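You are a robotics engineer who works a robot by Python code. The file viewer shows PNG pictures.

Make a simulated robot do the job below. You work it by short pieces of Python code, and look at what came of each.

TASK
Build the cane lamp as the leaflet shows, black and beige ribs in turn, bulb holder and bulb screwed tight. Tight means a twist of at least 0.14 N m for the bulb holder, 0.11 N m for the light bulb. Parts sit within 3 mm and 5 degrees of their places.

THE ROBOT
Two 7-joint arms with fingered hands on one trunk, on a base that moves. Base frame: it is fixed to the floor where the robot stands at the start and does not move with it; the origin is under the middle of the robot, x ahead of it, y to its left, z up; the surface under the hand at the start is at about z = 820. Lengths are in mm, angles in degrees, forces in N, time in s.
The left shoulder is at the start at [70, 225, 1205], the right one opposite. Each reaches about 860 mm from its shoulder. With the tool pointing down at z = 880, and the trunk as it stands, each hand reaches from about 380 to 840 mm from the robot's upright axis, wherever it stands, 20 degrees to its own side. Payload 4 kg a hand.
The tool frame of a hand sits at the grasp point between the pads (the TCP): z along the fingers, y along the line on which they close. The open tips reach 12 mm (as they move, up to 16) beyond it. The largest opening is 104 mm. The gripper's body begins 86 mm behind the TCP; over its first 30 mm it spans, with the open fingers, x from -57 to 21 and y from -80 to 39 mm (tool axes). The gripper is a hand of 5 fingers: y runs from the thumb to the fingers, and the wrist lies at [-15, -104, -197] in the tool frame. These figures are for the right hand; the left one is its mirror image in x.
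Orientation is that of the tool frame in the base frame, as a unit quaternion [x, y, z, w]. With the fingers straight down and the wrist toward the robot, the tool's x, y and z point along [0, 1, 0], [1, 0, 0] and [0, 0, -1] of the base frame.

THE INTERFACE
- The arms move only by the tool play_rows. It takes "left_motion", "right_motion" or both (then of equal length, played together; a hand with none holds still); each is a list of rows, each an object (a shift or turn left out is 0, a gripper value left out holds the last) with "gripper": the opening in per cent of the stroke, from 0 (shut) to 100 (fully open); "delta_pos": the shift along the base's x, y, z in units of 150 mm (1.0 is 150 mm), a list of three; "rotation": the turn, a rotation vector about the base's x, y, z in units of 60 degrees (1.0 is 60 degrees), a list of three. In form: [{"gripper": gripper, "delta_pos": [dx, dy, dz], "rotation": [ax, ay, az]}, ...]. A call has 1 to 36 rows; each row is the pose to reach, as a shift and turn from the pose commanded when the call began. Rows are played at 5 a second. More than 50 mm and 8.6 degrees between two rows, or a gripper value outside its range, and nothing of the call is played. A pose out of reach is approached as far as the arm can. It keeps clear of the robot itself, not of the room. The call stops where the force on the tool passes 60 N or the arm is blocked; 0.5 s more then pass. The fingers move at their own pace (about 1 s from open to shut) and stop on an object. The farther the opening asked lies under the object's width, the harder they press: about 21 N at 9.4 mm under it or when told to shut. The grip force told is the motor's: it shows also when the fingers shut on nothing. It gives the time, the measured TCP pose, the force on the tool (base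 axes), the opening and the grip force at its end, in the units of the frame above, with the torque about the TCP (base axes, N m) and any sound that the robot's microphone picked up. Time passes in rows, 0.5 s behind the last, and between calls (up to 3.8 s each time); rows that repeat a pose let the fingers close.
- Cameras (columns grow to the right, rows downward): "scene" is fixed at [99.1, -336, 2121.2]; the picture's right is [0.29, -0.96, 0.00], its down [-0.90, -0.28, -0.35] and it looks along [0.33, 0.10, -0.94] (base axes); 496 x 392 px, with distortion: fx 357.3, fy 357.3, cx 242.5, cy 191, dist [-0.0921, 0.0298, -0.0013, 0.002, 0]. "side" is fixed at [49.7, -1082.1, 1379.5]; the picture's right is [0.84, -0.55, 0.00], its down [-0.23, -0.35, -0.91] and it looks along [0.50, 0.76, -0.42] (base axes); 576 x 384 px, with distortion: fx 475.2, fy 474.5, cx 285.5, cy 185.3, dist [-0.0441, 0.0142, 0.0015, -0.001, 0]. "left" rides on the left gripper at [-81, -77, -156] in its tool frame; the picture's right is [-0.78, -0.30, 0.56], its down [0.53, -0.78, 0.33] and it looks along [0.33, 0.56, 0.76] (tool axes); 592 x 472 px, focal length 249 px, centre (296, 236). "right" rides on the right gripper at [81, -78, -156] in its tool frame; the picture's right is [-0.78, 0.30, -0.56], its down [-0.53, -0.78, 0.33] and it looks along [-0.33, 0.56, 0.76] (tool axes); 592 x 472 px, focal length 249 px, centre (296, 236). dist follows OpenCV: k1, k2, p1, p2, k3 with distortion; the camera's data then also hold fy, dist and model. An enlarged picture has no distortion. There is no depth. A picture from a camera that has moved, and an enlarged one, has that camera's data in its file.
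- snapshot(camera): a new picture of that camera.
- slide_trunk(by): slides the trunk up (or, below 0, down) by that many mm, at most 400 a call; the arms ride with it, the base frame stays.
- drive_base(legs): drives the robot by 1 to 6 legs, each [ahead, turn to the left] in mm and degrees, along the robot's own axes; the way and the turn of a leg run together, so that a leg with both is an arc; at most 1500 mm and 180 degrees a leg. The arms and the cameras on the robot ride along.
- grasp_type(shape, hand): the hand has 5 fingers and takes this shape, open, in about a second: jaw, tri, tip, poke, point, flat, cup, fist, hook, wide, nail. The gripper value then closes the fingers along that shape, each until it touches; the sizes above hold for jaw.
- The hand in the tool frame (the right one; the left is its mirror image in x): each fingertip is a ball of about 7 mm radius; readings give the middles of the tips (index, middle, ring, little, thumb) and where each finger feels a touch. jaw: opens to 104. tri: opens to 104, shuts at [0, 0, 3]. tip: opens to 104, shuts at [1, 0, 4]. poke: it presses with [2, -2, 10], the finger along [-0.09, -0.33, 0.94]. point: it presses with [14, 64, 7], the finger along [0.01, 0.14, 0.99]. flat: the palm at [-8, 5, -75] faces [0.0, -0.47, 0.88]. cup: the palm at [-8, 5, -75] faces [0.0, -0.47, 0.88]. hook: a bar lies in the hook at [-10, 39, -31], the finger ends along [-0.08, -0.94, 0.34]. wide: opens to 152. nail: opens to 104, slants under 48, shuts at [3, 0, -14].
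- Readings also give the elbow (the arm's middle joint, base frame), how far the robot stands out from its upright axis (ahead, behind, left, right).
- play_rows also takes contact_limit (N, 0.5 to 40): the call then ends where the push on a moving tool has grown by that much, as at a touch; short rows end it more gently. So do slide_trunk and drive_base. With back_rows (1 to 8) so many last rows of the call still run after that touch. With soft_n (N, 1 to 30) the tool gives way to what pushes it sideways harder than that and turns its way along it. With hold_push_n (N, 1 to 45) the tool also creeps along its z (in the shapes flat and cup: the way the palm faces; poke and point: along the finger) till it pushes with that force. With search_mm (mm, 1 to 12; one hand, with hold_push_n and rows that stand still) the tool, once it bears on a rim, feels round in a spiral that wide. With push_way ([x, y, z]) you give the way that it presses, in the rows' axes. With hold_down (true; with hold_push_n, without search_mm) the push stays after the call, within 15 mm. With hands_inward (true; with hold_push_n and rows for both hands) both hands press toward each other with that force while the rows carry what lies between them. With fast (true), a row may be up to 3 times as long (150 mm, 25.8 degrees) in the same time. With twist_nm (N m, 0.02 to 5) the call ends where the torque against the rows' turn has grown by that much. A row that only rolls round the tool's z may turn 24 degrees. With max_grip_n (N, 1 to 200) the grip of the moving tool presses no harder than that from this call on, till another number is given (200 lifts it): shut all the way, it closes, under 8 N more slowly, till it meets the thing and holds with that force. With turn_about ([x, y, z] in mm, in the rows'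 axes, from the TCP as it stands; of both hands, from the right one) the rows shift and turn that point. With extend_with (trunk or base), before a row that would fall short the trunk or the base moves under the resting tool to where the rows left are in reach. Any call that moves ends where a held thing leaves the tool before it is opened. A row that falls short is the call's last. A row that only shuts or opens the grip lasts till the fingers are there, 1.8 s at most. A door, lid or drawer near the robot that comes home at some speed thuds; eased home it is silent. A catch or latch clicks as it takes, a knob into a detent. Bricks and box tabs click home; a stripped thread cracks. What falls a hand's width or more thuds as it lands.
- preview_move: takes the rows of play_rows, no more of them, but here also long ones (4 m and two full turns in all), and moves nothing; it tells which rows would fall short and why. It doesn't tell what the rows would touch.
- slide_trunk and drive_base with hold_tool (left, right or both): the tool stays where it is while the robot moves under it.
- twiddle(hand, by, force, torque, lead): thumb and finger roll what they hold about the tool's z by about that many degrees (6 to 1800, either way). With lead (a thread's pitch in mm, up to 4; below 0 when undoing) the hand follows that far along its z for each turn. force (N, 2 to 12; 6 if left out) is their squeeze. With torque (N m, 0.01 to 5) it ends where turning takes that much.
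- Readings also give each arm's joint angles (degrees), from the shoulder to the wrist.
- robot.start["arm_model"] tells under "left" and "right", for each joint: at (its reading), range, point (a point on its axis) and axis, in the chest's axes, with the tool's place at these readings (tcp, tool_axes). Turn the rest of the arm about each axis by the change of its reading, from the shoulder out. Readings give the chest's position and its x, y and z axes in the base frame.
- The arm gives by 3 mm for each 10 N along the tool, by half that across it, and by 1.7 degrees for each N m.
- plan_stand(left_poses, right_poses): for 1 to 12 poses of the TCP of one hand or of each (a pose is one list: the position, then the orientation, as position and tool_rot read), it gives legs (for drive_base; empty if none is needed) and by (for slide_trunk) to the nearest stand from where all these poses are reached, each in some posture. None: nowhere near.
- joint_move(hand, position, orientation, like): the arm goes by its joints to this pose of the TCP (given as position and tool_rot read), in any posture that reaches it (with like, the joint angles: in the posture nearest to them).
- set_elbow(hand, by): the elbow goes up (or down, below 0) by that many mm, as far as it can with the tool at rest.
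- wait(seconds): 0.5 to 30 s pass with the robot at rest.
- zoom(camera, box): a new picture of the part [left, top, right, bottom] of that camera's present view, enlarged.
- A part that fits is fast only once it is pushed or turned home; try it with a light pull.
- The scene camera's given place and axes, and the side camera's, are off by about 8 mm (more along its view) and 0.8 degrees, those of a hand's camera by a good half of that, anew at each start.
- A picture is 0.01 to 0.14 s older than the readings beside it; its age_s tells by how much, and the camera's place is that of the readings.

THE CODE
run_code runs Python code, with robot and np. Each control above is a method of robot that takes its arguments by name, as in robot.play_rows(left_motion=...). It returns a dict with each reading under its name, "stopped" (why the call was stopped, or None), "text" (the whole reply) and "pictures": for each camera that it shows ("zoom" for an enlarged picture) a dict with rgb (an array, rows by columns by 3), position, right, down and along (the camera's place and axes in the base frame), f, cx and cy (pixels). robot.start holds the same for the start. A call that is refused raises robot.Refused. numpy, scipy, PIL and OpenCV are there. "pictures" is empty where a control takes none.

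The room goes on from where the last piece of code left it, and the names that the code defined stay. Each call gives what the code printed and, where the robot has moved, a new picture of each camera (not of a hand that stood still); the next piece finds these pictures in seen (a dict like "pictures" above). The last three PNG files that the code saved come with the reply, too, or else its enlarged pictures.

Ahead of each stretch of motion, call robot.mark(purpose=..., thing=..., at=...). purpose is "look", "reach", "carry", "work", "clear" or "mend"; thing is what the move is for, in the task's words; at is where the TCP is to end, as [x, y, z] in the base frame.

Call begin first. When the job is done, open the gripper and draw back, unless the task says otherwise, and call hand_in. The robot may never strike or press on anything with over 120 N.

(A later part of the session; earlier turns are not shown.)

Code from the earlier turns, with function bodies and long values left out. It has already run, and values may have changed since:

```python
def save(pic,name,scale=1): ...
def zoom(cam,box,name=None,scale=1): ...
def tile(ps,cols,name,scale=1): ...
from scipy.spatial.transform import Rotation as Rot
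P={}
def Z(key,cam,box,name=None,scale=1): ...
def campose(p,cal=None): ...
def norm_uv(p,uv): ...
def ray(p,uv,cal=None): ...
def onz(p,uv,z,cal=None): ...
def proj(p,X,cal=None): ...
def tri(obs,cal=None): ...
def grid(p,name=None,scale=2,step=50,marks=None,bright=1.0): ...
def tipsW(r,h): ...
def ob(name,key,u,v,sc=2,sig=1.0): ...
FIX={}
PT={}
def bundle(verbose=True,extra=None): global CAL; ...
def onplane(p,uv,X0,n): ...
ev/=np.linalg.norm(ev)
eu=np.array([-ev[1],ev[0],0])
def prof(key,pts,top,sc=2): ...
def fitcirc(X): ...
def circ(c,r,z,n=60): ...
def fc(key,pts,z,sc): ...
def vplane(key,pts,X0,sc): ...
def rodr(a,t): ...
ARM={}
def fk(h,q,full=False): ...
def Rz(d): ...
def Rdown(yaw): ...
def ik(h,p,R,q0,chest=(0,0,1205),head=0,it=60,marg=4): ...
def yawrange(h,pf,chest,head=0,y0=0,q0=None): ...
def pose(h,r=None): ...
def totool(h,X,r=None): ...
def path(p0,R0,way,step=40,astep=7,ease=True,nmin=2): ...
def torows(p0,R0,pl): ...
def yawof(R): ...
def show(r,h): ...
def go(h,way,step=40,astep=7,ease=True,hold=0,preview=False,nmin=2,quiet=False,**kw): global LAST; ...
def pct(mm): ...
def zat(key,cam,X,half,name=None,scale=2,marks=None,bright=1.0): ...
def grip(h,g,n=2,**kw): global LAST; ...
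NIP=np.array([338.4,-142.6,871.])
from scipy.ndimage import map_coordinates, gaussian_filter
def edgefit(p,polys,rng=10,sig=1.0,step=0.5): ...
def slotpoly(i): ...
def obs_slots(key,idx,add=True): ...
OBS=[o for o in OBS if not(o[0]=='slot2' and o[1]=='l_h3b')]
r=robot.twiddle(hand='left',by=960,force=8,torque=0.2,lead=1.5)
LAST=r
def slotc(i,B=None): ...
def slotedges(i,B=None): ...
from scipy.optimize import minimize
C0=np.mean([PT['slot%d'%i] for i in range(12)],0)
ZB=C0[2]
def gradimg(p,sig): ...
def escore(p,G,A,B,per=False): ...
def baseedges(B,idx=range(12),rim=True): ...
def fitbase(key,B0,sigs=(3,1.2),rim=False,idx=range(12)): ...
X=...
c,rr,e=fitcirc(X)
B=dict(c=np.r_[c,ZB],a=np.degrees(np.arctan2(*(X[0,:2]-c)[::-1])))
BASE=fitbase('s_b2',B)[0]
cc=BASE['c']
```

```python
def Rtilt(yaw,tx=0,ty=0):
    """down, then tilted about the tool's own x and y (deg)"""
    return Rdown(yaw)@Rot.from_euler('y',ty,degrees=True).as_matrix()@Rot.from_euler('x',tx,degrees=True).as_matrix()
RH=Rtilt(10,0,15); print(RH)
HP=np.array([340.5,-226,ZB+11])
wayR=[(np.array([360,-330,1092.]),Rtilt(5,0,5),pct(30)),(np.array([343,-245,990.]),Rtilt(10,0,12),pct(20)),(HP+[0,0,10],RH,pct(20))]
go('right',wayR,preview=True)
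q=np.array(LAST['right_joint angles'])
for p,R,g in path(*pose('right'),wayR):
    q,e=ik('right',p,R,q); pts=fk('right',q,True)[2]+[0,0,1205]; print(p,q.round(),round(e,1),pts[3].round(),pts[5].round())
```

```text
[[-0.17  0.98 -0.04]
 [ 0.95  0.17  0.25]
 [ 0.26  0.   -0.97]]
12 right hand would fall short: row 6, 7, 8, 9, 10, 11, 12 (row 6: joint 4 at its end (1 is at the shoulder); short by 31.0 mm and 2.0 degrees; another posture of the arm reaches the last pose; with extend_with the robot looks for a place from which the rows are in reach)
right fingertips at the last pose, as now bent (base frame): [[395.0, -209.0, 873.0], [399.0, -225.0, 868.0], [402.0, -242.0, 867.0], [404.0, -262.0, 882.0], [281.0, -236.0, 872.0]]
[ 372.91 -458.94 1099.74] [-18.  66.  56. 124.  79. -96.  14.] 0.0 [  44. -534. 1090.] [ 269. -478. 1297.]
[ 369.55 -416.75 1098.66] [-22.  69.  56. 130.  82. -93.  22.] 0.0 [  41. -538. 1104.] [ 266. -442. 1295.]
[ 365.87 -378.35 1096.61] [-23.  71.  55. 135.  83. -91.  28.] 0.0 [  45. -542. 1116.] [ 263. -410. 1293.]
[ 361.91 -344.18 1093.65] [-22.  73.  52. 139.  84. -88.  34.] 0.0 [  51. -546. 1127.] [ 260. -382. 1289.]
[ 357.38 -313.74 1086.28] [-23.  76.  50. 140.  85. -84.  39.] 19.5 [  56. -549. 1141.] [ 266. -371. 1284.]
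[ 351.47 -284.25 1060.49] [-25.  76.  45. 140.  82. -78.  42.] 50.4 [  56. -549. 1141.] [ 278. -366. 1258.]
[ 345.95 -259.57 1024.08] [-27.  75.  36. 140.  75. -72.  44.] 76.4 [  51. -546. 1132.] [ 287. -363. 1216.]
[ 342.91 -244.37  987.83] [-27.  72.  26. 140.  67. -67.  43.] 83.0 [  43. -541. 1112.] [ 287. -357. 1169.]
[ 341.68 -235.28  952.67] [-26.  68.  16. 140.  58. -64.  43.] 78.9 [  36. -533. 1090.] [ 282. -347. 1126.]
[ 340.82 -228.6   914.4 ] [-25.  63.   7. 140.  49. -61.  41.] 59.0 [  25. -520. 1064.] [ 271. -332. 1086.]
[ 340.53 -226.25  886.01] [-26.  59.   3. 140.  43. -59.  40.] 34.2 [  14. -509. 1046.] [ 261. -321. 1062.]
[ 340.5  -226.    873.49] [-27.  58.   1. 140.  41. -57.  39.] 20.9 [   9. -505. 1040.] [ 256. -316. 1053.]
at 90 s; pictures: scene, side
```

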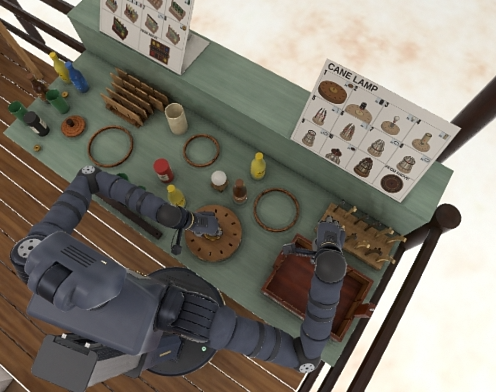

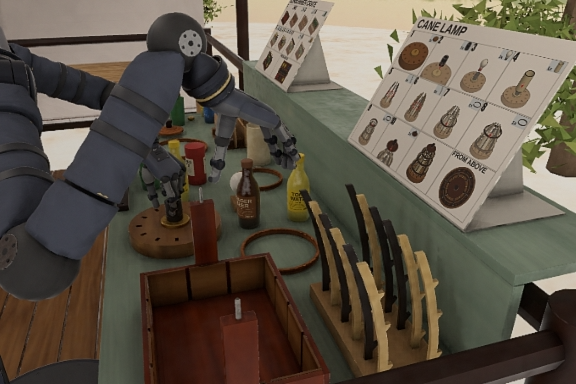

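```python
UV=np.c_[eu,ev]
for nm,key,pts,z,sc in [('glass1','s_left',[(568,627)],935,2.5),('glass2','s_left',[(696,712)],935,2.5),('glass3','s_left',[(78,25)],935,2.5),('div','s_left',[(422,28),(700,195),(888,65)],890,2.5)]: print(nm,onz(P[key],np.array(pts)/sc,z))
print('rail',onz(P['s_crate'],np.array([(830,965),(1240,130),(1030,965),(1240,550)])/2.5,1000)@UV)
BOX={'crate':((307,542),(283,610),898),'postL':((396,455),(280,304),1012),'postR':((396,455),(590,614),1012),'rack':((607,731),(342,612),846),'wall':((776,1000),(-2000,640),1033),'table':((230,776),(-900,625),818),'rail':((-500,1000),(650,760),1020),'div':((640,780),(-620,-390),900)}
CYL={'boltL':(PT['boltL'],4,1047),'boltR':(PT['boltR'],4,1047),'G':(PT['capG'],28,935),'Gn':(PT['capG'],15,984),'Y':(PT['capY'],28,935),'Yn':(PT['capY'],15,984),'Y2':(PT['capY2'],28,935),'Y2n':(PT['capY2'],15,984),'red':(PT['red'],31,930),
 'g1':(onz(P['s_left'],np.array([568,627])/2.5,935),35,937),'g2':(onz(P['s_left'],np.array([696,712])/2.5,935),35,937),'g3':(onz(P['s_left'],np.array([78,25])/2.5,935),35,937),'tube':(PT['tube'],38,950),'bulb':(PT['bulb'],29,915)}
def envdist(X,skip=()):
    X=np.atleast_2d(X); out={}; U=X@UV
    for n,(ur,vr,top) in BOX.items():
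        if n in skip: continue
        d=np.c_[np.maximum(ur[0]-U[:,0],U[:,0]-ur[1]),np.maximum(vr[0]-U[:,1],U[:,1]-vr[1]),X[:,2]-top]
        out[n]=np.linalg.norm(np.maximum(d,0),axis=1)+np.minimum(d.max(1),0)
    for n,(c,r,top) in CYL.items():
        if n in skip: continue
        d=np.c_[np.linalg.norm(X[:,:2]-c[:2],axis=1)-r,X[:,2]-top]; out[n]=np.linalg.norm(np.maximum(d,0),axis=1)+np.minimum(d.max(1),0)
    # leaflet, leaning back from the counter's edge
    d=np.c_[776+np.clip(X[:,2]-1030,0,260)*.45-U[:,0],np.maximum(95-U[:,1],U[:,1]-530),X[:,2]-1300]; out['leaflet']=np.linalg.norm(np.maximum(d,0),axis=1)+np.minimum(d.max(1),0)
    return out
def handspheres(h,w=20):
    s=1 if h=='right' else -1; y=w/2+7
    L=[((0,y,3.5),8,'itip'),((0,-y,3),8,'ttip'),((4,y*.7+14,-12),10,'idip'),((8,y*.4+24,-36),11,'ipip'),((0,-y*.8-16,-20),11,'tip_'),((3,-y*.5-30,-50),15,'tmcp'),((0,-48,-85),24,'thenar'),
       ((8,22,-75),14,'imcp'),((-8,35,-28),9,'mpip'),((-8,4,-28),8,'mdip'),((-25,35,-32),9,'rpip'),((-25,2,-32),8,'rdip'),((-42,28,-42),9,'lpip'),((-45,15,-85),14,'lmcp'),((-17,0,-100),36,'palm'),((-17,-35,-120),40,'palm2'),((-15,-70,-152),48,'flange'),((81,-78,-160),28,'cam'),((45,-85,-170),18,'stalk')]
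    return np.array([[s*p[0],p[1],p[2]] for p,r,n in L]),np.array([r for p,r,n in L]),[n for p,r,n in L]
def spheres(h,q,chest,head=0,w=20):
    p,R,pts,_=fk(h,q,True); Rc=Rz(head); X,r,n=handspheres(h,w); X=list(X@R.T+p); r=list(r); n=list(n)
    for f in np.linspace(0,1,8): X.append(pts[3]+f*(pts[5]-pts[3])); r.append(56-10*f); n.append('fore')
    for f in np.linspace(.2,1,6): X.append(pts[1]+f*(pts[3]-pts[1])); r.append(62); n.append('upper')
    return np.array(X)@Rc.T+np.asarray(chest),np.array(r),n
def check(h,way,chest=None,head=None,q=None,start=None,skip=('table',),w=20,verbose=True,other=None):
    chest=LAST['chest position'] if chest is None else chest
    head=np.degrees(np.arctan2(LAST['chest axes'][0][1],LAST['chest axes'][0][0])) if head is None else head
    q=np.array(LAST[h+'_joint angles'] if q is None else q); worst={}; emax=0
    for k,(p,R,g) in enumerate(path(*(start or pose(h)),way)):
        q,e=ik(h,p,R,q,chest,head); emax=max(emax,e); X,r,n=spheres(h,q,chest,head,w if g is None else g*1.04)
        D=envdist(X,skip)
        if other is not None: D['otherarm']=(np.linalg.norm(X[:,None]-other[0][None],axis=2)-other[1][None]).min(1)
        for o,d in D.items():
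            i=np.argmin(d-r); v=(d-r)[i]
            if v<worst.get(o,(1e9,))[0]: worst[o]=(round(float(v)),n[i],k)
    if verbose: print('ik err %.1f'%emax,'q',q.round(),sorted([(v,o) for o,v in worst.items() if v[0]<45]))
    return q,worst,emax
for dz in(100,130):
    ch=np.array([0,0,1205+dz]); ql,e=ik('left',np.r_[BASE['c'][:2],895],Rdown(-70),LAST['left_joint angles'],ch); oth=spheres('left',ql,ch,0,40)
    p,R=pose('right')
    wayR=[(np.array([360,-300,1120.]),Rtilt(5,0,5),pct(30)),(np.array([343,-240,1000.]),Rtilt(10,0,10),pct(20)),(HP+[0,0,10],Rtilt(10,0,12),pct(20))]
    check('right',wayR,ch,0,start=(p+[0,0,dz],R),other=oth)
```

```text
glass1 [[423.82 229.21 935.  ]]
glass2 [[399.45 144.42 935.  ]]
glass3 [[690.78 666.11 935.  ]]
div [[774.32 501.15 890.  ]
 [715.39 290.9  890.  ]
 [834.45 217.68 890.  ]]
rail [[300.94 592.69]
 [673.28 585.05]
 [342.16 654.27]
 [521.22 655.77]]
ik err 77.5 q [-22.  57. -20. 130.  22. -45.  45.] [((21, 'ipip', 12), 'otherarm')]
ik err 63.5 q [-23.  53. -21. 125.  21. -42.  41.] [((21, 'ipip', 12), 'otherarm')]
at 90 s; pictures: none, as the robot has not moved
```

```python
ch=np.array([0,0,1325]); p,R=pose('right'); q=np.array(LAST['right_joint angles'])
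for pp,RR,g in path(p+[0,0,120],R,wayR):
    q,e=ik('right',pp,RR,q,ch); pts=fk('right',q,True)[2]+ch; print(pp,q.round(),round(e,1),pts[3].round(),pts[5].round())
Z('s_rail','scene',[290,190,496,392]); save(P['s_rail'],'z1.png',2); Z('d_rail','side',[380,250,576,384]); grid(P['d_rail'],'z2.png',1.5,bright=1.5);
```

```text
[ 373.77 -460.5  1214.52] [-18.  66.  55. 124.  78. -96.  14.] 0.0 [  43. -532. 1207.] [ 270. -478. 1412.]
[ 371.83 -421.01 1201.52] [-23.  67.  55. 131.  79. -92.  20.] 0.0 [  36. -534. 1214.] [ 268. -443. 1398.]
[ 369.4  -384.98 1184.95] [-25.  67.  52. 136.  77. -88.  26.] 0.0 [  34. -535. 1217.] [ 266. -412. 1382.]
[ 366.57 -352.69 1165.47] [-27.  68.  47. 140.  74. -84.  32.] 4.4 [  33. -536. 1221.] [ 266. -387. 1362.]
[ 363.43 -324.42 1143.76] [-27.  69.  41. 140.  71. -80.  36.] 31.3 [  35. -538. 1225.] [ 276. -378. 1339.]
[ 360.07 -300.44 1120.48] [-27.  70.  34. 140.  66. -76.  40.] 52.5 [  38. -539. 1227.] [ 283. -369. 1313.]
[ 355.36 -279.12 1092.61] [-27.  69.  25. 140.  60. -71.  42.] 65.5 [  37. -536. 1220.] [ 285. -359. 1279.]
[ 349.46 -260.03 1058.67] [-26.  67.  15. 140.  51. -67.  43.] 68.8 [  33. -531. 1205.] [ 280. -345. 1238.]
[ 344.56 -245.57 1022.18] [-26.  63.   5. 140.  43. -63.  42.] 54.0 [  25. -521. 1185.] [ 269. -329. 1199.]
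[ 342.53 -237.51  986.34] [-26.  61.  -2. 140.  36. -58.  42.] 22.2 [  18. -512. 1171.] [ 256. -312. 1170.]
[ 341.47 -231.7   949.91] [-25.  58.  -9. 138.  29. -54.  41.] 0.0 [  11. -502. 1155.] [ 248. -301. 1141.]
[ 340.76 -227.57  912.27] [-25.  55. -14. 133.  25. -49.  40.] 0.0 [   7. -492. 1141.] [ 247. -299. 1103.]
[ 340.52 -226.15  885.24] [-24.  54. -18. 128.  23. -45.  40.] 0.0 [   7. -487. 1133.] [ 247. -298. 1075.]
[ 340.5  -226.    873.49] [-23.  54. -20. 126.  22. -43.  41.] 0.0 [   9. -486. 1132.] [ 247. -299. 1063.]
at 90 s; pictures: z1.png, z2.png
```

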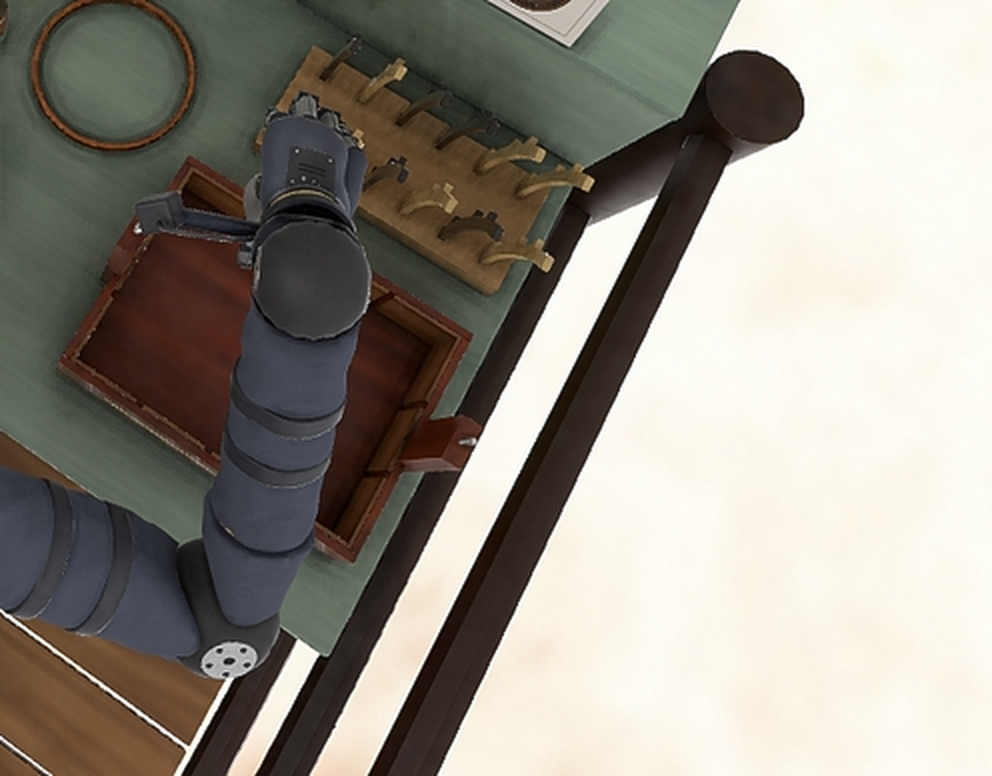

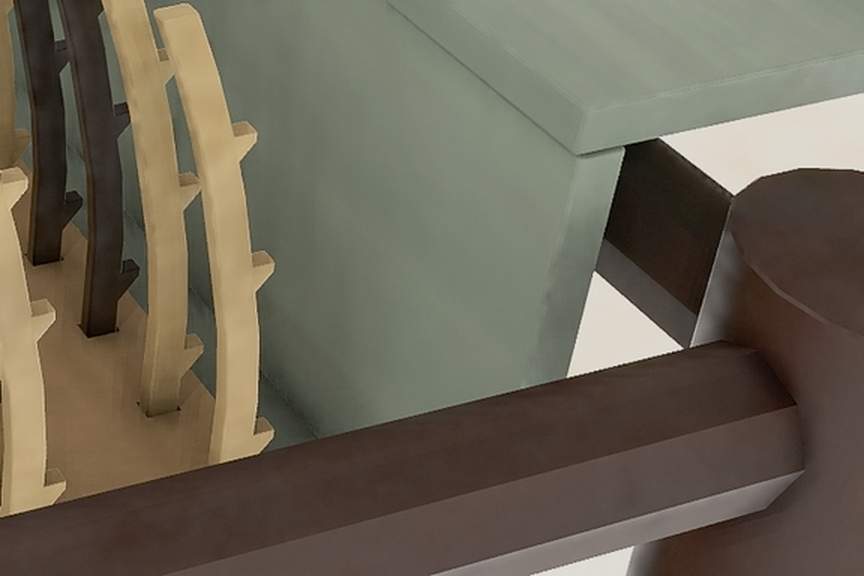

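```python
X,e=tri([(P['s_rail'],np.array([755,97])/2),(P['d_rail'],np.array([850,255])/1.5)]); print(X,X@UV,e)
print('rail',onz(P['s_rail'],np.array([(370,776),(685,140),(440,776),(728,150)])/2,X[2]-60)@UV)
for q4 in(2,10,20,30,130,140,144):
    q=ARM['right']['at'].copy(); q[3]=q4; pts=fk('right',q,True)[2]; print(q4,np.linalg.norm(pts[5]-pts[1]).round(),end='; ')
print()
RACK={'%s%d'%(r_,i+1):np.r_[(UV@np.array([u0,366.0+44.2*i]))[:2],1054.5] for r_,u0 in(('F',581.6),('B',662.1)) for i in range(6)}
YR=np.degrees(np.arctan2(eu[1],eu[0]))
WR=np.array([-15,-104,-197.])
def wrists(ty=0):
    W=[]
    for k,t in RACK.items():
        for z in(1015,1130): W.append(np.r_[(t+17*eu)[:2],z]+Rtilt(YR+90,0,ty)@WR)
    L=[]
    for i in range(12):
        a=BASE['a']-30*i
        for z in(1020,1150): L.append(np.r_[BASE['c'][:2]+52*np.array([np.cos(np.radians(a)),np.sin(np.radians(a))]),z]+Rtilt(a+90,0,ty)@WR)
    return np.array(W),np.array(L)
for ty in(0,10):
  W,L=wrists(ty); res=[]
  for su in range(-100,200,10):
    for sv in range(100,520,10):
        for sz in(1300,1370,1440):
            s_=np.r_[(UV@[su,sv])[:2],sz]; dw=np.linalg.norm(W-s_,axis=1); dl=np.linalg.norm(L-s_,axis=1)
            res.append((min(635-dw.max(),635-dl.max(),dl.min()-300),su,sv,sz,dw.max().round(),dl.min().round(),dl.max().round()))
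  res.sort(reverse=True); print(ty); print(np.array(res[:12]))
print(np.array([70,-225,0])@UV)
```

```text
[ 607.17 -894.97 1003.48] [835.21 687.05] [5.69 5.69]
rail [[172.98 672.49]
 [800.06 672.78]
 [204.05 718.89]
 [813.41 710.05]]
2 640.0; 10 641.0; 20 637.0; 30 628.0; 130 307.0; 140 257.0; 144 237.0; 
0
[[  41.45  180.    450.   1300.    575.    344.    594.  ]
 [  39.8   190.    450.   1300.    566.    340.    589.  ]
 [  39.51  170.    440.   1300.    588.    340.    589.  ]
 [  38.34  160.    440.   1300.    597.    344.    594.  ]
 [  37.03  190.    460.   1300.    561.    349.    598.  ]
 [  36.85  170.    450.   1300.    584.    348.    598.  ]
 [  35.02  180.    440.   1300.    579.    335.    585.  ]
 [  34.06  160.    430.   1300.    601.    336.    586.  ]
 [  32.63  180.    460.   1300.    570.    353.    602.  ]
 [  32.5   180.    440.   1370.    594.    333.    599.  ]
 [  32.11  160.    450.   1300.    593.    353.    603.  ]
 [  32.06  190.    450.   1370.    581.    337.    603.  ]]
10
[[  20.58  180.    450.   1300.    606.    324.    614.  ]
 [  19.1   190.    450.   1300.    597.    319.    610.  ]
 [  16.39  170.    450.   1300.    615.    329.    619.  ]
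 [  15.96  170.    440.   1300.    619.    321.    610.  ]
 [  15.57  190.    460.   1300.    593.    328.    619.  ]
 [  15.46  180.    440.   1300.    610.    315.    605.  ]
 [  11.83  170.    430.   1300.    623.    312.    601.  ]
 [  11.57  180.    460.   1300.    602.    333.    623.  ]
 [  10.85  160.    450.   1300.    624.    334.    623.  ]
 [  10.63  190.    450.   1370.    612.    318.    624.  ]
 [  10.45  190.    440.   1300.    601.    310.    601.  ]
 [  10.37  180.    440.   1370.    625.    314.    620.  ]]
[130.7  196.07]
at 90 s; pictures: none, as the robot has not moved
```

```python
BOX['rail']=((-500,900),(665,740),985)
HP=np.array([364,-230,ZB+11]); RH=Rtilt(12,0,12)
ch=np.array([0,0,1205]); ql,e=ik('left',np.r_[BASE['c'][:2],895],Rdown(-70),LAST['left_joint angles'],ch); oth=spheres('left',ql,ch,0,40)
wayR=[(np.array([425,-370,1095.]),Rtilt(5,0,5),pct(30)),(np.array([425,-275,1010.]),Rtilt(12,0,10),pct(20)),(np.array([385,-238,925.]),RH,pct(20)),(HP+[0,0,10],RH,pct(20))]
check('right',wayR,other=oth); go('right',wayR,preview=True);
```

```text
ik err 2.8 q [-55. 112.  12. 140.   8. -35. 105.] [((33, 'ipip', 11), 'otherarm'), ((43, 'flange', 11), 'postL')]
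12 every row is in reach
right fingertips at the last pose, as now bent (base frame): [[418.0, -211.0, 873.0], [423.0, -227.0, 868.0], [426.0, -244.0, 868.0], [428.0, -263.0, 884.0], [305.0, -242.0, 872.0]]
at 90 s; pictures: scene, side
```

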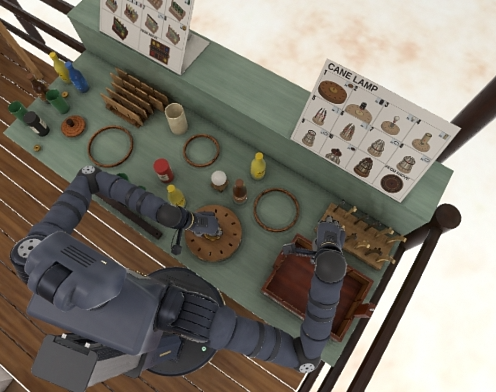

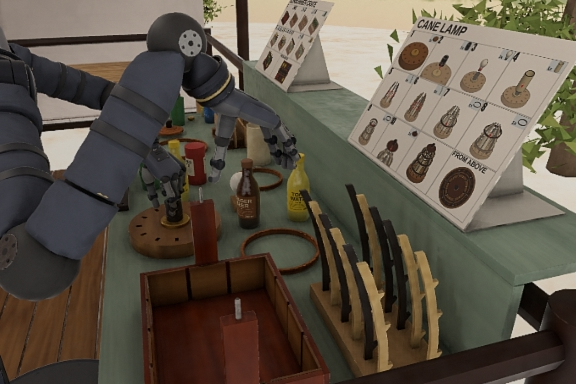

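```python
def swivel(h,p,R,chest=None,head=0,skip=('table',)):
    chest=np.array(LAST['chest position'] if chest is None else chest); s=1 if h=='right' else -1
    S=chest+Rz(head)@[69.8,-225*s,0]; W=p+R@np.array([-15*s,-104,-197.]); d=np.linalg.norm(W-S); n=(W-S)/d
    a=(330**2-312**2+d*d)/(2*d); rr=np.sqrt(max(330**2-a*a,0)); dn=np.array([0,0,-1.]); dn-=n*(dn@n); dn/=np.linalg.norm(dn); o=np.cross(dn,n)*s; out=[]
    for t in range(0,151,15):
        E=S+a*n+rr*(np.cos(np.radians(t))*dn+np.sin(np.radians(t))*o); f=np.linspace(0,1,10)[:,None]; X=E+f*(W-E); rad=56-10*f[:,0]
        D=envdist(X,skip); k=min(D,key=lambda k:(D[k]-rad).min()); out.append((t,E.round().tolist(),k,round(float((D[k]-rad).min()))))
    return out
for o in swivel('right',HP,RH): print(o)
```

```text
(0, [34.0, -211.0, 877.0], 'postL', 43)
(15, [12.0, -284.0, 885.0], 'postL', 43)
(30, [1.0, -355.0, 909.0], 'postL', 43)
(45, [4.0, -421.0, 947.0], 'postL', 42)
(60, [19.0, -477.0, 997.0], 'postL', 39)
(75, [45.0, -519.0, 1055.0], 'postL', 37)
(90, [82.0, -544.0, 1117.0], 'postL', 36)
(105, [126.0, -550.0, 1178.0], 'postL', 37)
(120, [174.0, -538.0, 1236.0], 'postL', 40)
(135, [223.0, -508.0, 1286.0], 'postL', 43)
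(150, [270.0, -461.0, 1324.0], 'postL', 43)
at 90 s; pictures: none, as the robot has not moved
```

```python
robot.mark(purpose='reach',thing='lamp base',at=HP.tolist())
LAST=robot.grasp_type(shape='tip',hand='right')
r=go('right',wayR); print(r['right_fingertips'],r['right_joint angles'],r['right_elbow'],r['chest position'])
print(tipsW(r,'right'))
mk=[np.array([slotc(i) for i in range(12)]),(tipsW(r,'right'),(0,255,0))]
zat('r_b3','right',BASE['c']+[0,-30,0],150,'z1.png',marks=mk,bright=1.3); zat('d_b3','side',HP+[0,0,20],60,'z2.png',marks=mk,bright=1.4);
```

```text
right t 94.0 p [ 365.3 -230.7  874.8] yaw 11.8 z [-0.04  0.2  -0.98] F [-0.3, 0.7, 0.3] M [0.02, 0.01, -0.01] w 18.8 gf 0.2 stop: None
   | right joints allow a turn about the tool's z of: [80.0, -170.0]
[[1.2, 16.4, 4.0], [-9.5, -4.5, -47.7], [-25.2, -7.5, -54.5], [-36.6, -7.9, -61.3], [-0.3, -17.6, 3.5]] [-60.6, 105.8, 20.2, 139.2, 16.7, -35.8, 92.7] [163.2, -540.9, 1236.4] [0.8, -0.5, 1204.6]
[[ 380.94 -225.38  871.11]
 [ 364.88 -250.35  919.51]
 [ 365.39 -267.38  922.93]
 [ 367.58 -279.75  927.23]
 [ 347.98 -233.89  871.33]]
at 94 s; pictures: scene, right, side, z1.png, z2.png
```

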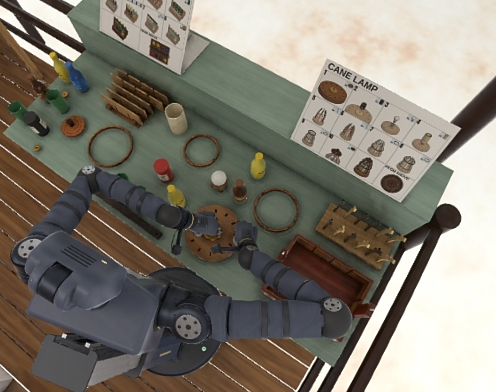

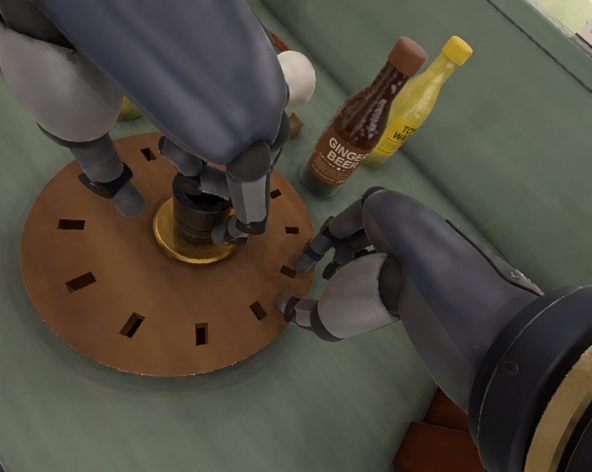

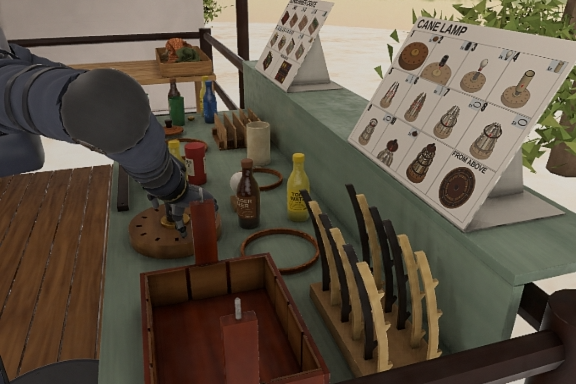

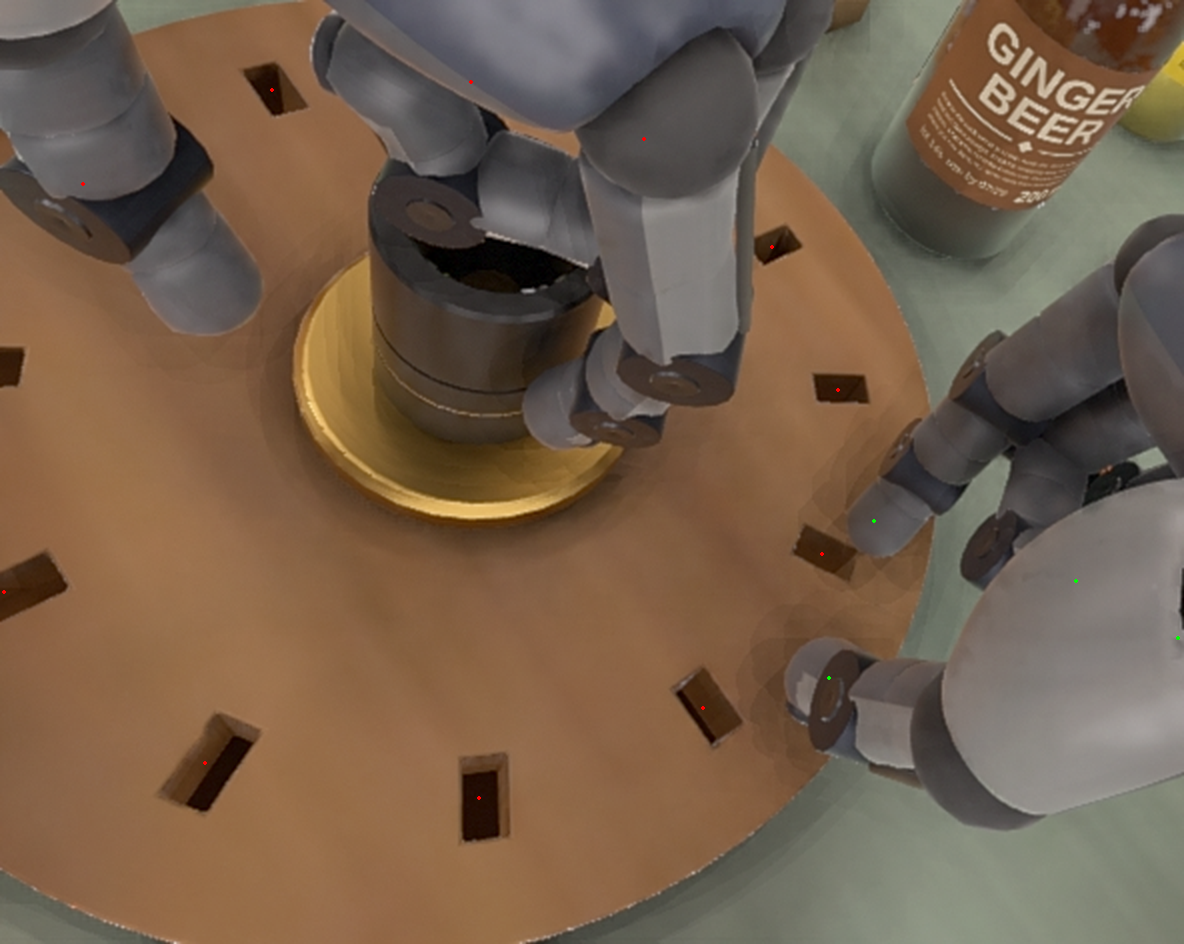

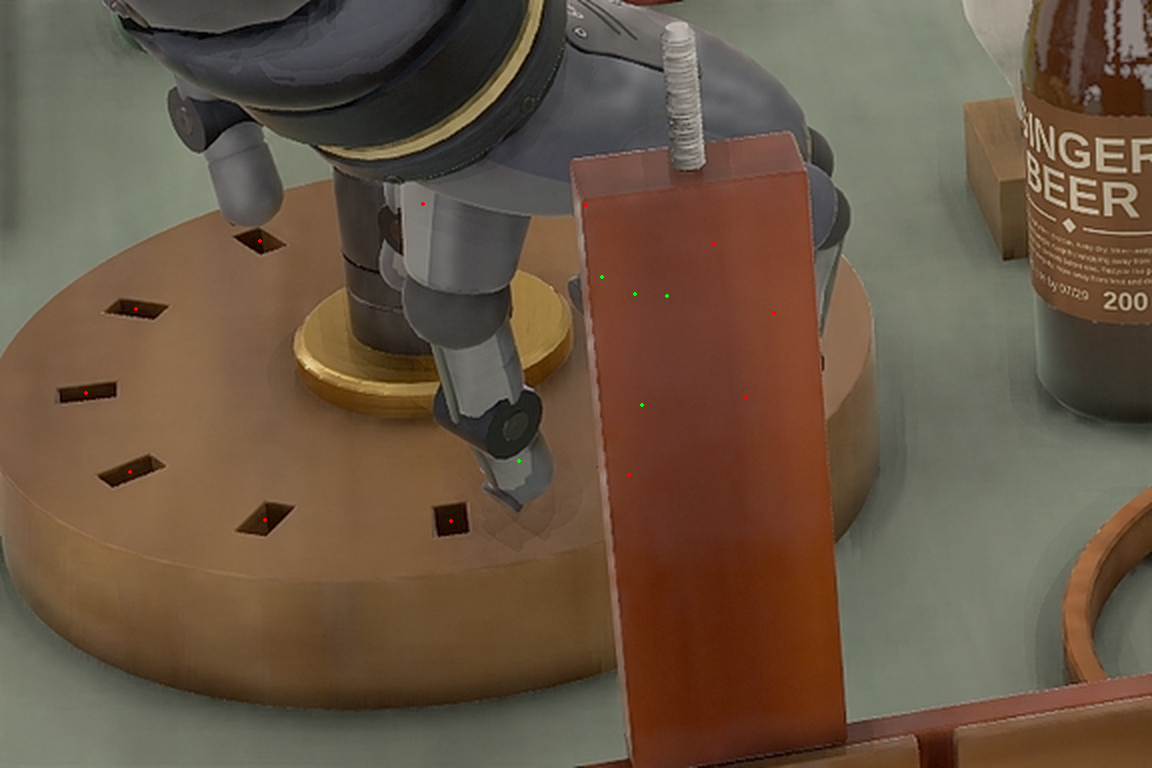

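```python
def obs_slots2(key,idx,tag,B=None):
    B=B or BASE; out=[]
    for i in idx:
        s,q=edgefit(P[key],slotedges(i,B),5)
        if s is None or q<.3: continue
        u=proj(P[key],slotc(i,B))+s; out.append(u); print(i,s,round(q,2),end='; ')
        ob('%s%d'%(tag,i),key,u[0],u[1],1,.6); PT['%s%d'%(tag,i)]=slotc(i,B)
    print(); return np.array(out)
Z('r_b4','right',[10,130,330,385])
for k,idx in [('s_b2',[0,1,2,3,4,5,6,7,8]),('d_h6',[6,7,8,9]),('d_b3',[4,5,6,7,8,9]),('l_b2',[3,4,5,6,7,8]),('r_b3',[1,2,3,4,5,6]),('r_b4',[1,2,4,5,6,7,8])]: obs_slots2(k,idx,'n')
OBS=[o for o in OBS if o[0]!='n0']
tw=tipsW(LAST,'right'); FIX['iR1']=(tw[0],.7); FIX['tR1']=(tw[4],.7)
ob('iR1','r_b3',882,522,2,2); ob('tR1','r_b3',829,680,2,3); ob('tR1','d_b3',520,468,2,2)
robot.mark(purpose='work',thing='lamp base',at=[358,-228,862])
r=go('right',[(np.array([358,-227,865.5]),RH,pct(8))],step=5)
r=robot.play_rows(right_motion=[{}]*6,hold_push_n=12,push_way=[0,0,-1],hold_down=True); LAST=r; show(r,'right')
s=bundle()
```

```text
0 [0.  0.5] 0.67; 1 [0.   0.25] 0.7; 2 [-0.25  0.25] 0.63; 3 [0. 0.] 0.59; 4 [-0.25 -0.5 ] 0.59; 5 [-0.25 -0.25] 0.64; 6 [ 0.   -0.25] 0.58; 7 [ 0.25 -0.25] 0.58; 8 [0.5 0. ] 0.63; 
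6 [ 0.75 -0.75] 0.61; 7 [ 1.   -0.75] 0.65; 8 [ 0.5  -0.25] 0.65; 9 [-0.25 -0.25] 0.65; 
4 [ 0.25 -1.  ] 0.67; 5 [ 0.25 -0.5 ] 0.64; 6 [ 0.5 -0.5] 0.65; 7 [ 0.5  -0.25] 0.66; 8 [0.25 0.  ] 0.65; 9 [-0.25  0.  ] 0.65; 
3 [-0.5  1. ] 0.54; 4 [-0.75  1.25] 0.55; 5 [-0.75  0.5 ] 0.54; 6 [-1.75  0.5 ] 0.53; 7 [-1.25 -2.5 ] 0.45; 8 [-1.   -1.25] 0.51; 
1 [ 1.75 -1.25] 0.58; 2 [ 2. -1.] 0.62; 3 [ 2.25 -0.75] 0.48; 4 [ 1.75 -2.  ] 0.52; 5 [ 3.25 -1.  ] 0.52; 6 [ 3.   -0.75] 0.52; 
1 [ 1.5 -1. ] 0.58; 2 [ 1.75 -0.75] 0.62; 4 [ 1.75 -1.5 ] 0.53; 5 [ 3.25 -1.  ] 0.53; 6 [ 2.5 -0.5] 0.54; 7 [1.75 0.25] 0.51; 8 [1.5 0. ] 0.58; 
right t 95.5 p [ 356.2 -225.8  866.4] yaw 12.2 z [-0.04  0.21 -0.98] F [-0.3, -2.3, 4.8] M [-0.01, 0.05, 0.03] w 8.1 gf 0.1 stop: None
   | right_touch: [-, -, -, -, [-7.9, -12.0, 11.7]]
   | right joints allow a turn about the tool's z of: [70.0, -150.0]
right t 96.8 p [ 357.  -226.5  865.6] yaw 12.2 z [-0.04  0.2  -0.98] F [-0.5, -3.4, 12.6] M [-0.13, 0.12, 0.05] w 9.1 gf 0.0 stop: None
   | right_mean force: [-0.32, -2.9, 11.18]
   | right_touch: [[-4.3, 12.0, 10.2], -, -, -, [-6.1, -13.1, 11.2]]
   | right joints allow a turn about the tool's z of: [60.0, -150.0]
scene [ 0.14 -0.21 -0.21] [ 5.13  5.34 -5.12]
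side [ 0.5  -0.02  0.04] [-0.4   0.59  1.07]
left [0.19 0.14 0.05] [ 0.82 -0.59  5.48]
right [ 0.57 -0.22  0.36] [-1.63  2.03 -0.14]
rms 0.46503925009882885
  big hold l_a [0.3  2.25]
  big blk1 l_a [ 0.28 -2.32]
  big red l_b [ 0.26 -3.64]
at 97 s; pictures: scene, right, side, 096_zoom.png
```

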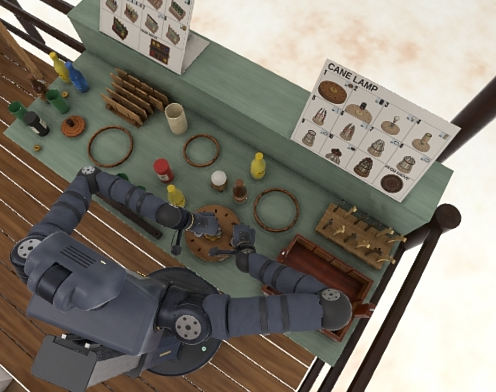

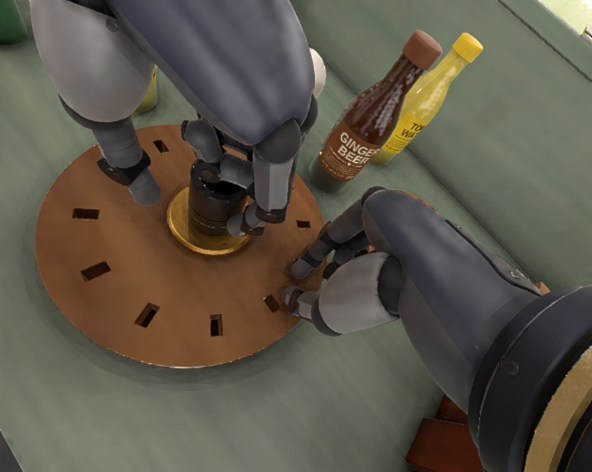

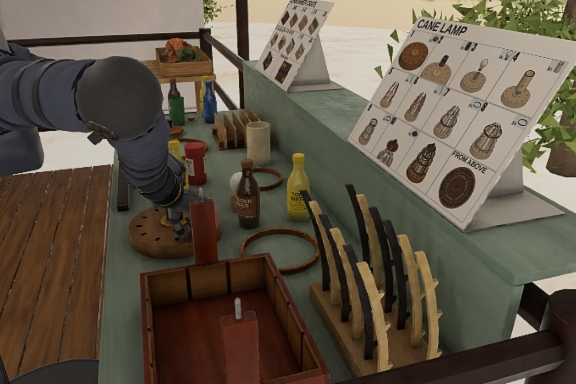

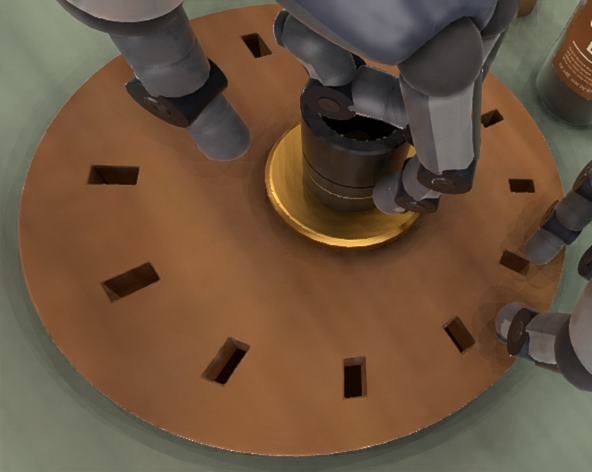

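```python
ZB=np.mean([PT['slot%d'%i][2] for i in range(12)]); BASE['c'][2]=ZB; print(ZB)
zat('l_b5','left',BASE['c'],130); zat('r_b5','right',BASE['c'],150); zat('s_b5','scene',BASE['c'],42)
fs=[fitbase(k,BASE)[0] for k in('l_b5','r_b5','s_b5')]; print(fs)
BASE=dict(c=np.mean([f['c'] for f in fs],0),a=np.mean([f['a'] for f in fs]))
cc=BASE['c'][:2]
robot.mark(purpose='mend',thing='bulb holder',at=[cc[0],cc[1],894])
p,R=pose('left')
r=go('left',[(p+[2,-1,0],R,pct(60)),(p+[5,-2,0],R,pct(60)),(np.r_[cc,894.5],Rdown(-70),pct(58))],step=6,ease=False,hold=1)
robot.mark(purpose='work',thing='bulb holder',at=[cc[0],cc[1],893])
r=robot.twiddle(hand='left',by=240,force=8,torque=0.21,lead=1.5); LAST=r; show(r,'left'); show(r,'right')
zat('r_b6','right',BASE['c']+[0,0,20],70,'z1.png',bright=1.3); zat('s_b6','scene',BASE['c'],42); print(fitbase('s_b6',BASE))
```

```text
852.911410531849
[{'c': array([ 362.34, -144.38,  852.91]), 'a': np.float64(11.178063356042134)}, {'c': array([ 361.85, -144.47,  852.91]), 'a': np.float64(11.0541357345429)}, {'c': array([ 362.16, -143.03,  852.91]), 'a': np.float64(11.013589012458446)}]
left t 98.0 p [ 362.8 -144.6  893.8] yaw -70.1 z [-0. -0. -1.] F [-0.3, -0.1, -1.0] M [0.0, -0.01, 0.04] w 57.3 gf 0.1 stop: None
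   | left joints allow a turn about the tool's z of: [130.0, -70.0]
left t 131.0 p [ 362.2 -144.1  897.4] yaw -114.4 z [ 0. -0. -1.] F [0.1, 0.7, 0.0] M [-0.01, -0.06, -0.03] w 42.0 gf 0.1 stop: the twist at the wrist rose to the torque asked for
   | left_mean force: [-0.05, -0.29, 0.01]
   | fingers rolled: 184.0
   | strokes: 8
   | stopped: the twist at the wrist rose to the torque asked for
right t 131.0 p [ 356.2 -224.9  864.8] yaw 12.4 z [-0.04  0.2  -0.98] F [-0.1, -0.2, 10.1] M [-0.08, 0.04, -0.05] w 12.0 gf 0.1 stop: the twist at the wrist rose to the torque asked for
   | right_mean force: [0.34, -0.52, 11.13]
   | right_touch: [[-4.2, 11.3, 11.0], -, -, -, [-6.0, -13.2, 10.9]]
   | fingers rolled: 184.0
   | strokes: 8
   | stopped: the twist at the wrist rose to the torque asked for
({'c': array([ 362.19, -143.01,  852.91]), 'a': np.float64(10.995850399928884)}, np.float64(0.3552563402815859))
at 131 s; pictures: scene, right, left, side, z1.png
```

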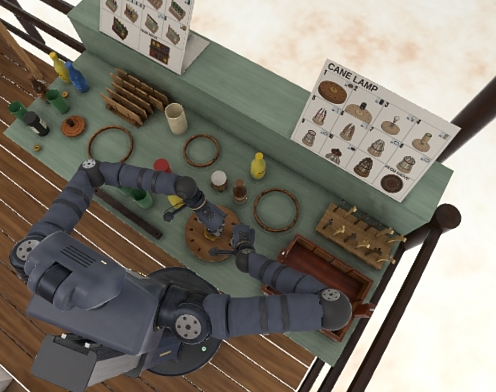

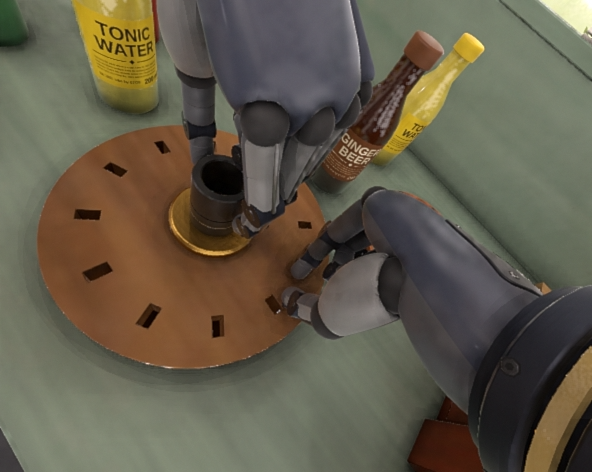

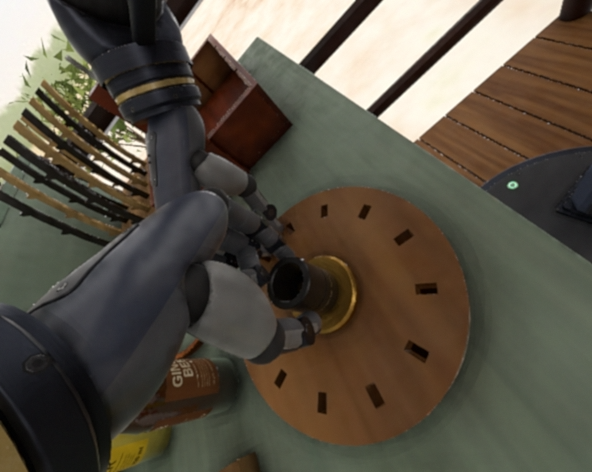

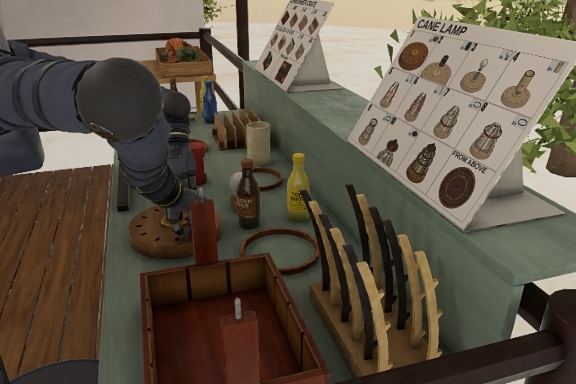

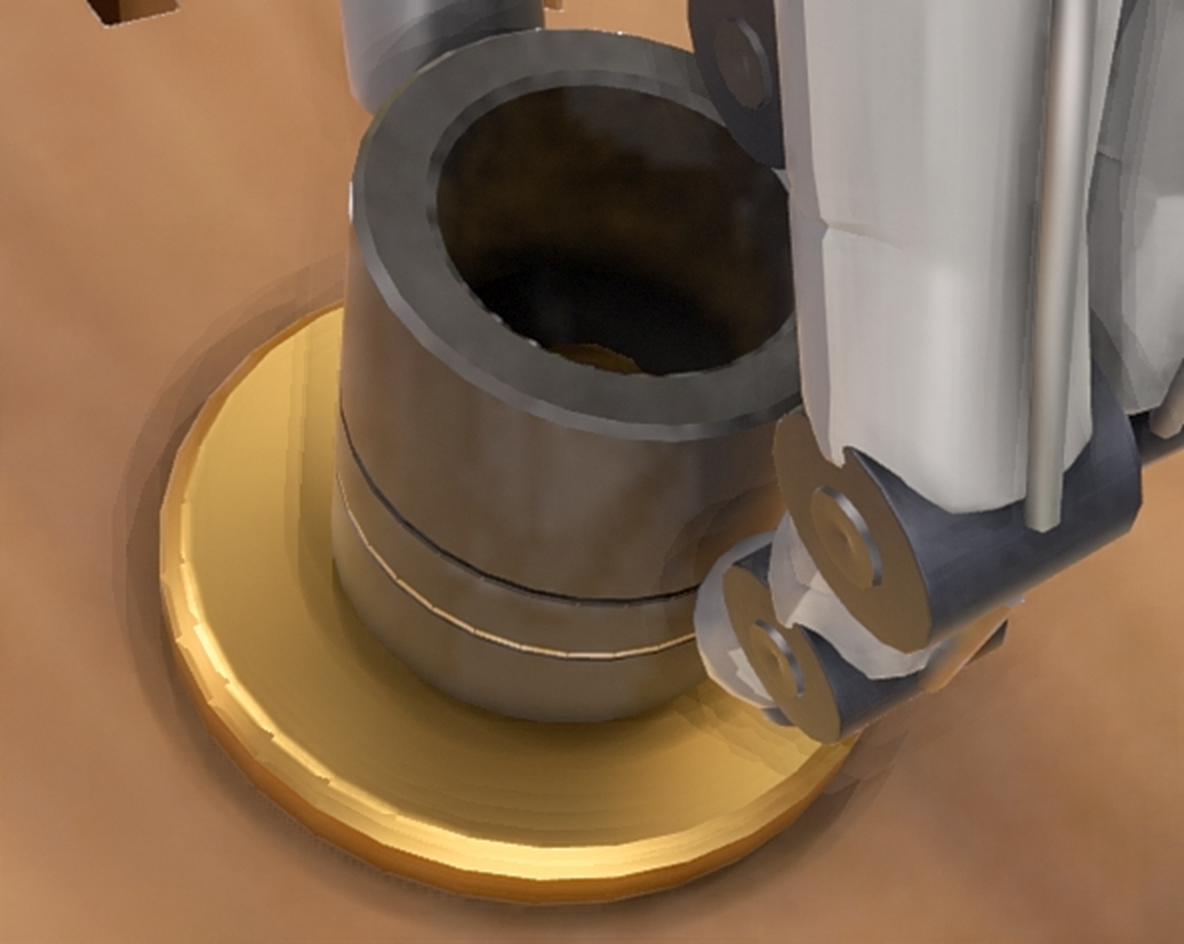

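```python
BULB=PT['bulb'].copy(); print(BULB)
p,R=pose('left')
way=[(p+[0,0,50],Rdown(-108),pct(60)),(np.array([450,-100,985.]),Rdown(-80),pct(78)),(BULB+[-8,3,75],Rdown(-58),pct(78)),(BULB+[0,0,45],Rdown(-55),pct(78))]
othR=spheres('right',LAST['right_joint angles'],LAST['chest position'],0,10)
check('left',way,other=othR); go('left',way,preview=True)
robot.mark(purpose='reach',thing='light bulb',at=(BULB+[0,0,9]).tolist())
r=go('left',way); show(r,'right')
def sph(p,c,r,n=60):
    t=campose(p)[1]; d=c-t; D=np.linalg.norm(d); d/=D; a=np.cross(d,[0,0,1.]); a/=np.linalg.norm(a); b=np.cross(d,a); th=np.linspace(0,2*np.pi,n,endpoint=False)[:,None]
    return c-d*r*r/D+r*np.sqrt(1-r*r/D/D)*(np.cos(th)*a+np.sin(th)*b)
zat('l_u1','left',BULB,100); grid(P['l_u1'],'z1.png',marks=[proj(P['l_u1'],sph(P['l_u1'],BULB,28.2))])
zat('r_b7','right',BASE['c']+[0,0,30],90,'z2.png',bright=1.3,marks=[circ(BASE['c'],18.8,905.3),circ(BASE['c'],18.8,861)]);
```

```text
[ 556.8  -101.7   886.63]
ik err 0.0 q [ 72.  12. -79.  84.  62. -59.  17.] [((13, 'itip', 10), 'bulb'), ((23, 'rpip', 0), 'otherarm'), ((27, 'idip', 7), 'Gn'), ((37, 'itip', 7), 'G')]
11 every row is in reach
left fingertips at the last pose, as now bent (base frame): [[573.0, -124.0, 927.0], [562.0, -93.0, 978.0], [574.0, -81.0, 986.0], [582.0, -74.0, 993.0], [541.0, -77.0, 928.0]]
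left t 133.7 p [ 555.3 -100.4  930.9] yaw -55.3 z [-0.01 -0.   -1.  ] F [-0.6, 0.5, 0.0] M [0.01, 0.04, 0.03] w 77.6 gf 0.0 stop: None
   | left joints allow a turn about the tool's z of: [80.0, -110.0]
right t 133.7 p [ 355.2 -225.   866.9] yaw 12.4 z [-0.04  0.21 -0.98] F [0.1, -1.6, 13.6] M [-0.11, 0.18, 0.0] w 8.7 gf 0.0 stop: None
   | right_touch: [-, -, -, -, [-6.2, -13.7, 10.5]]
   | left joints allow a turn about the tool's z of: [80.0, -110.0]
at 134 s; pictures: scene, right, left, side, z1.png, z2.png
```

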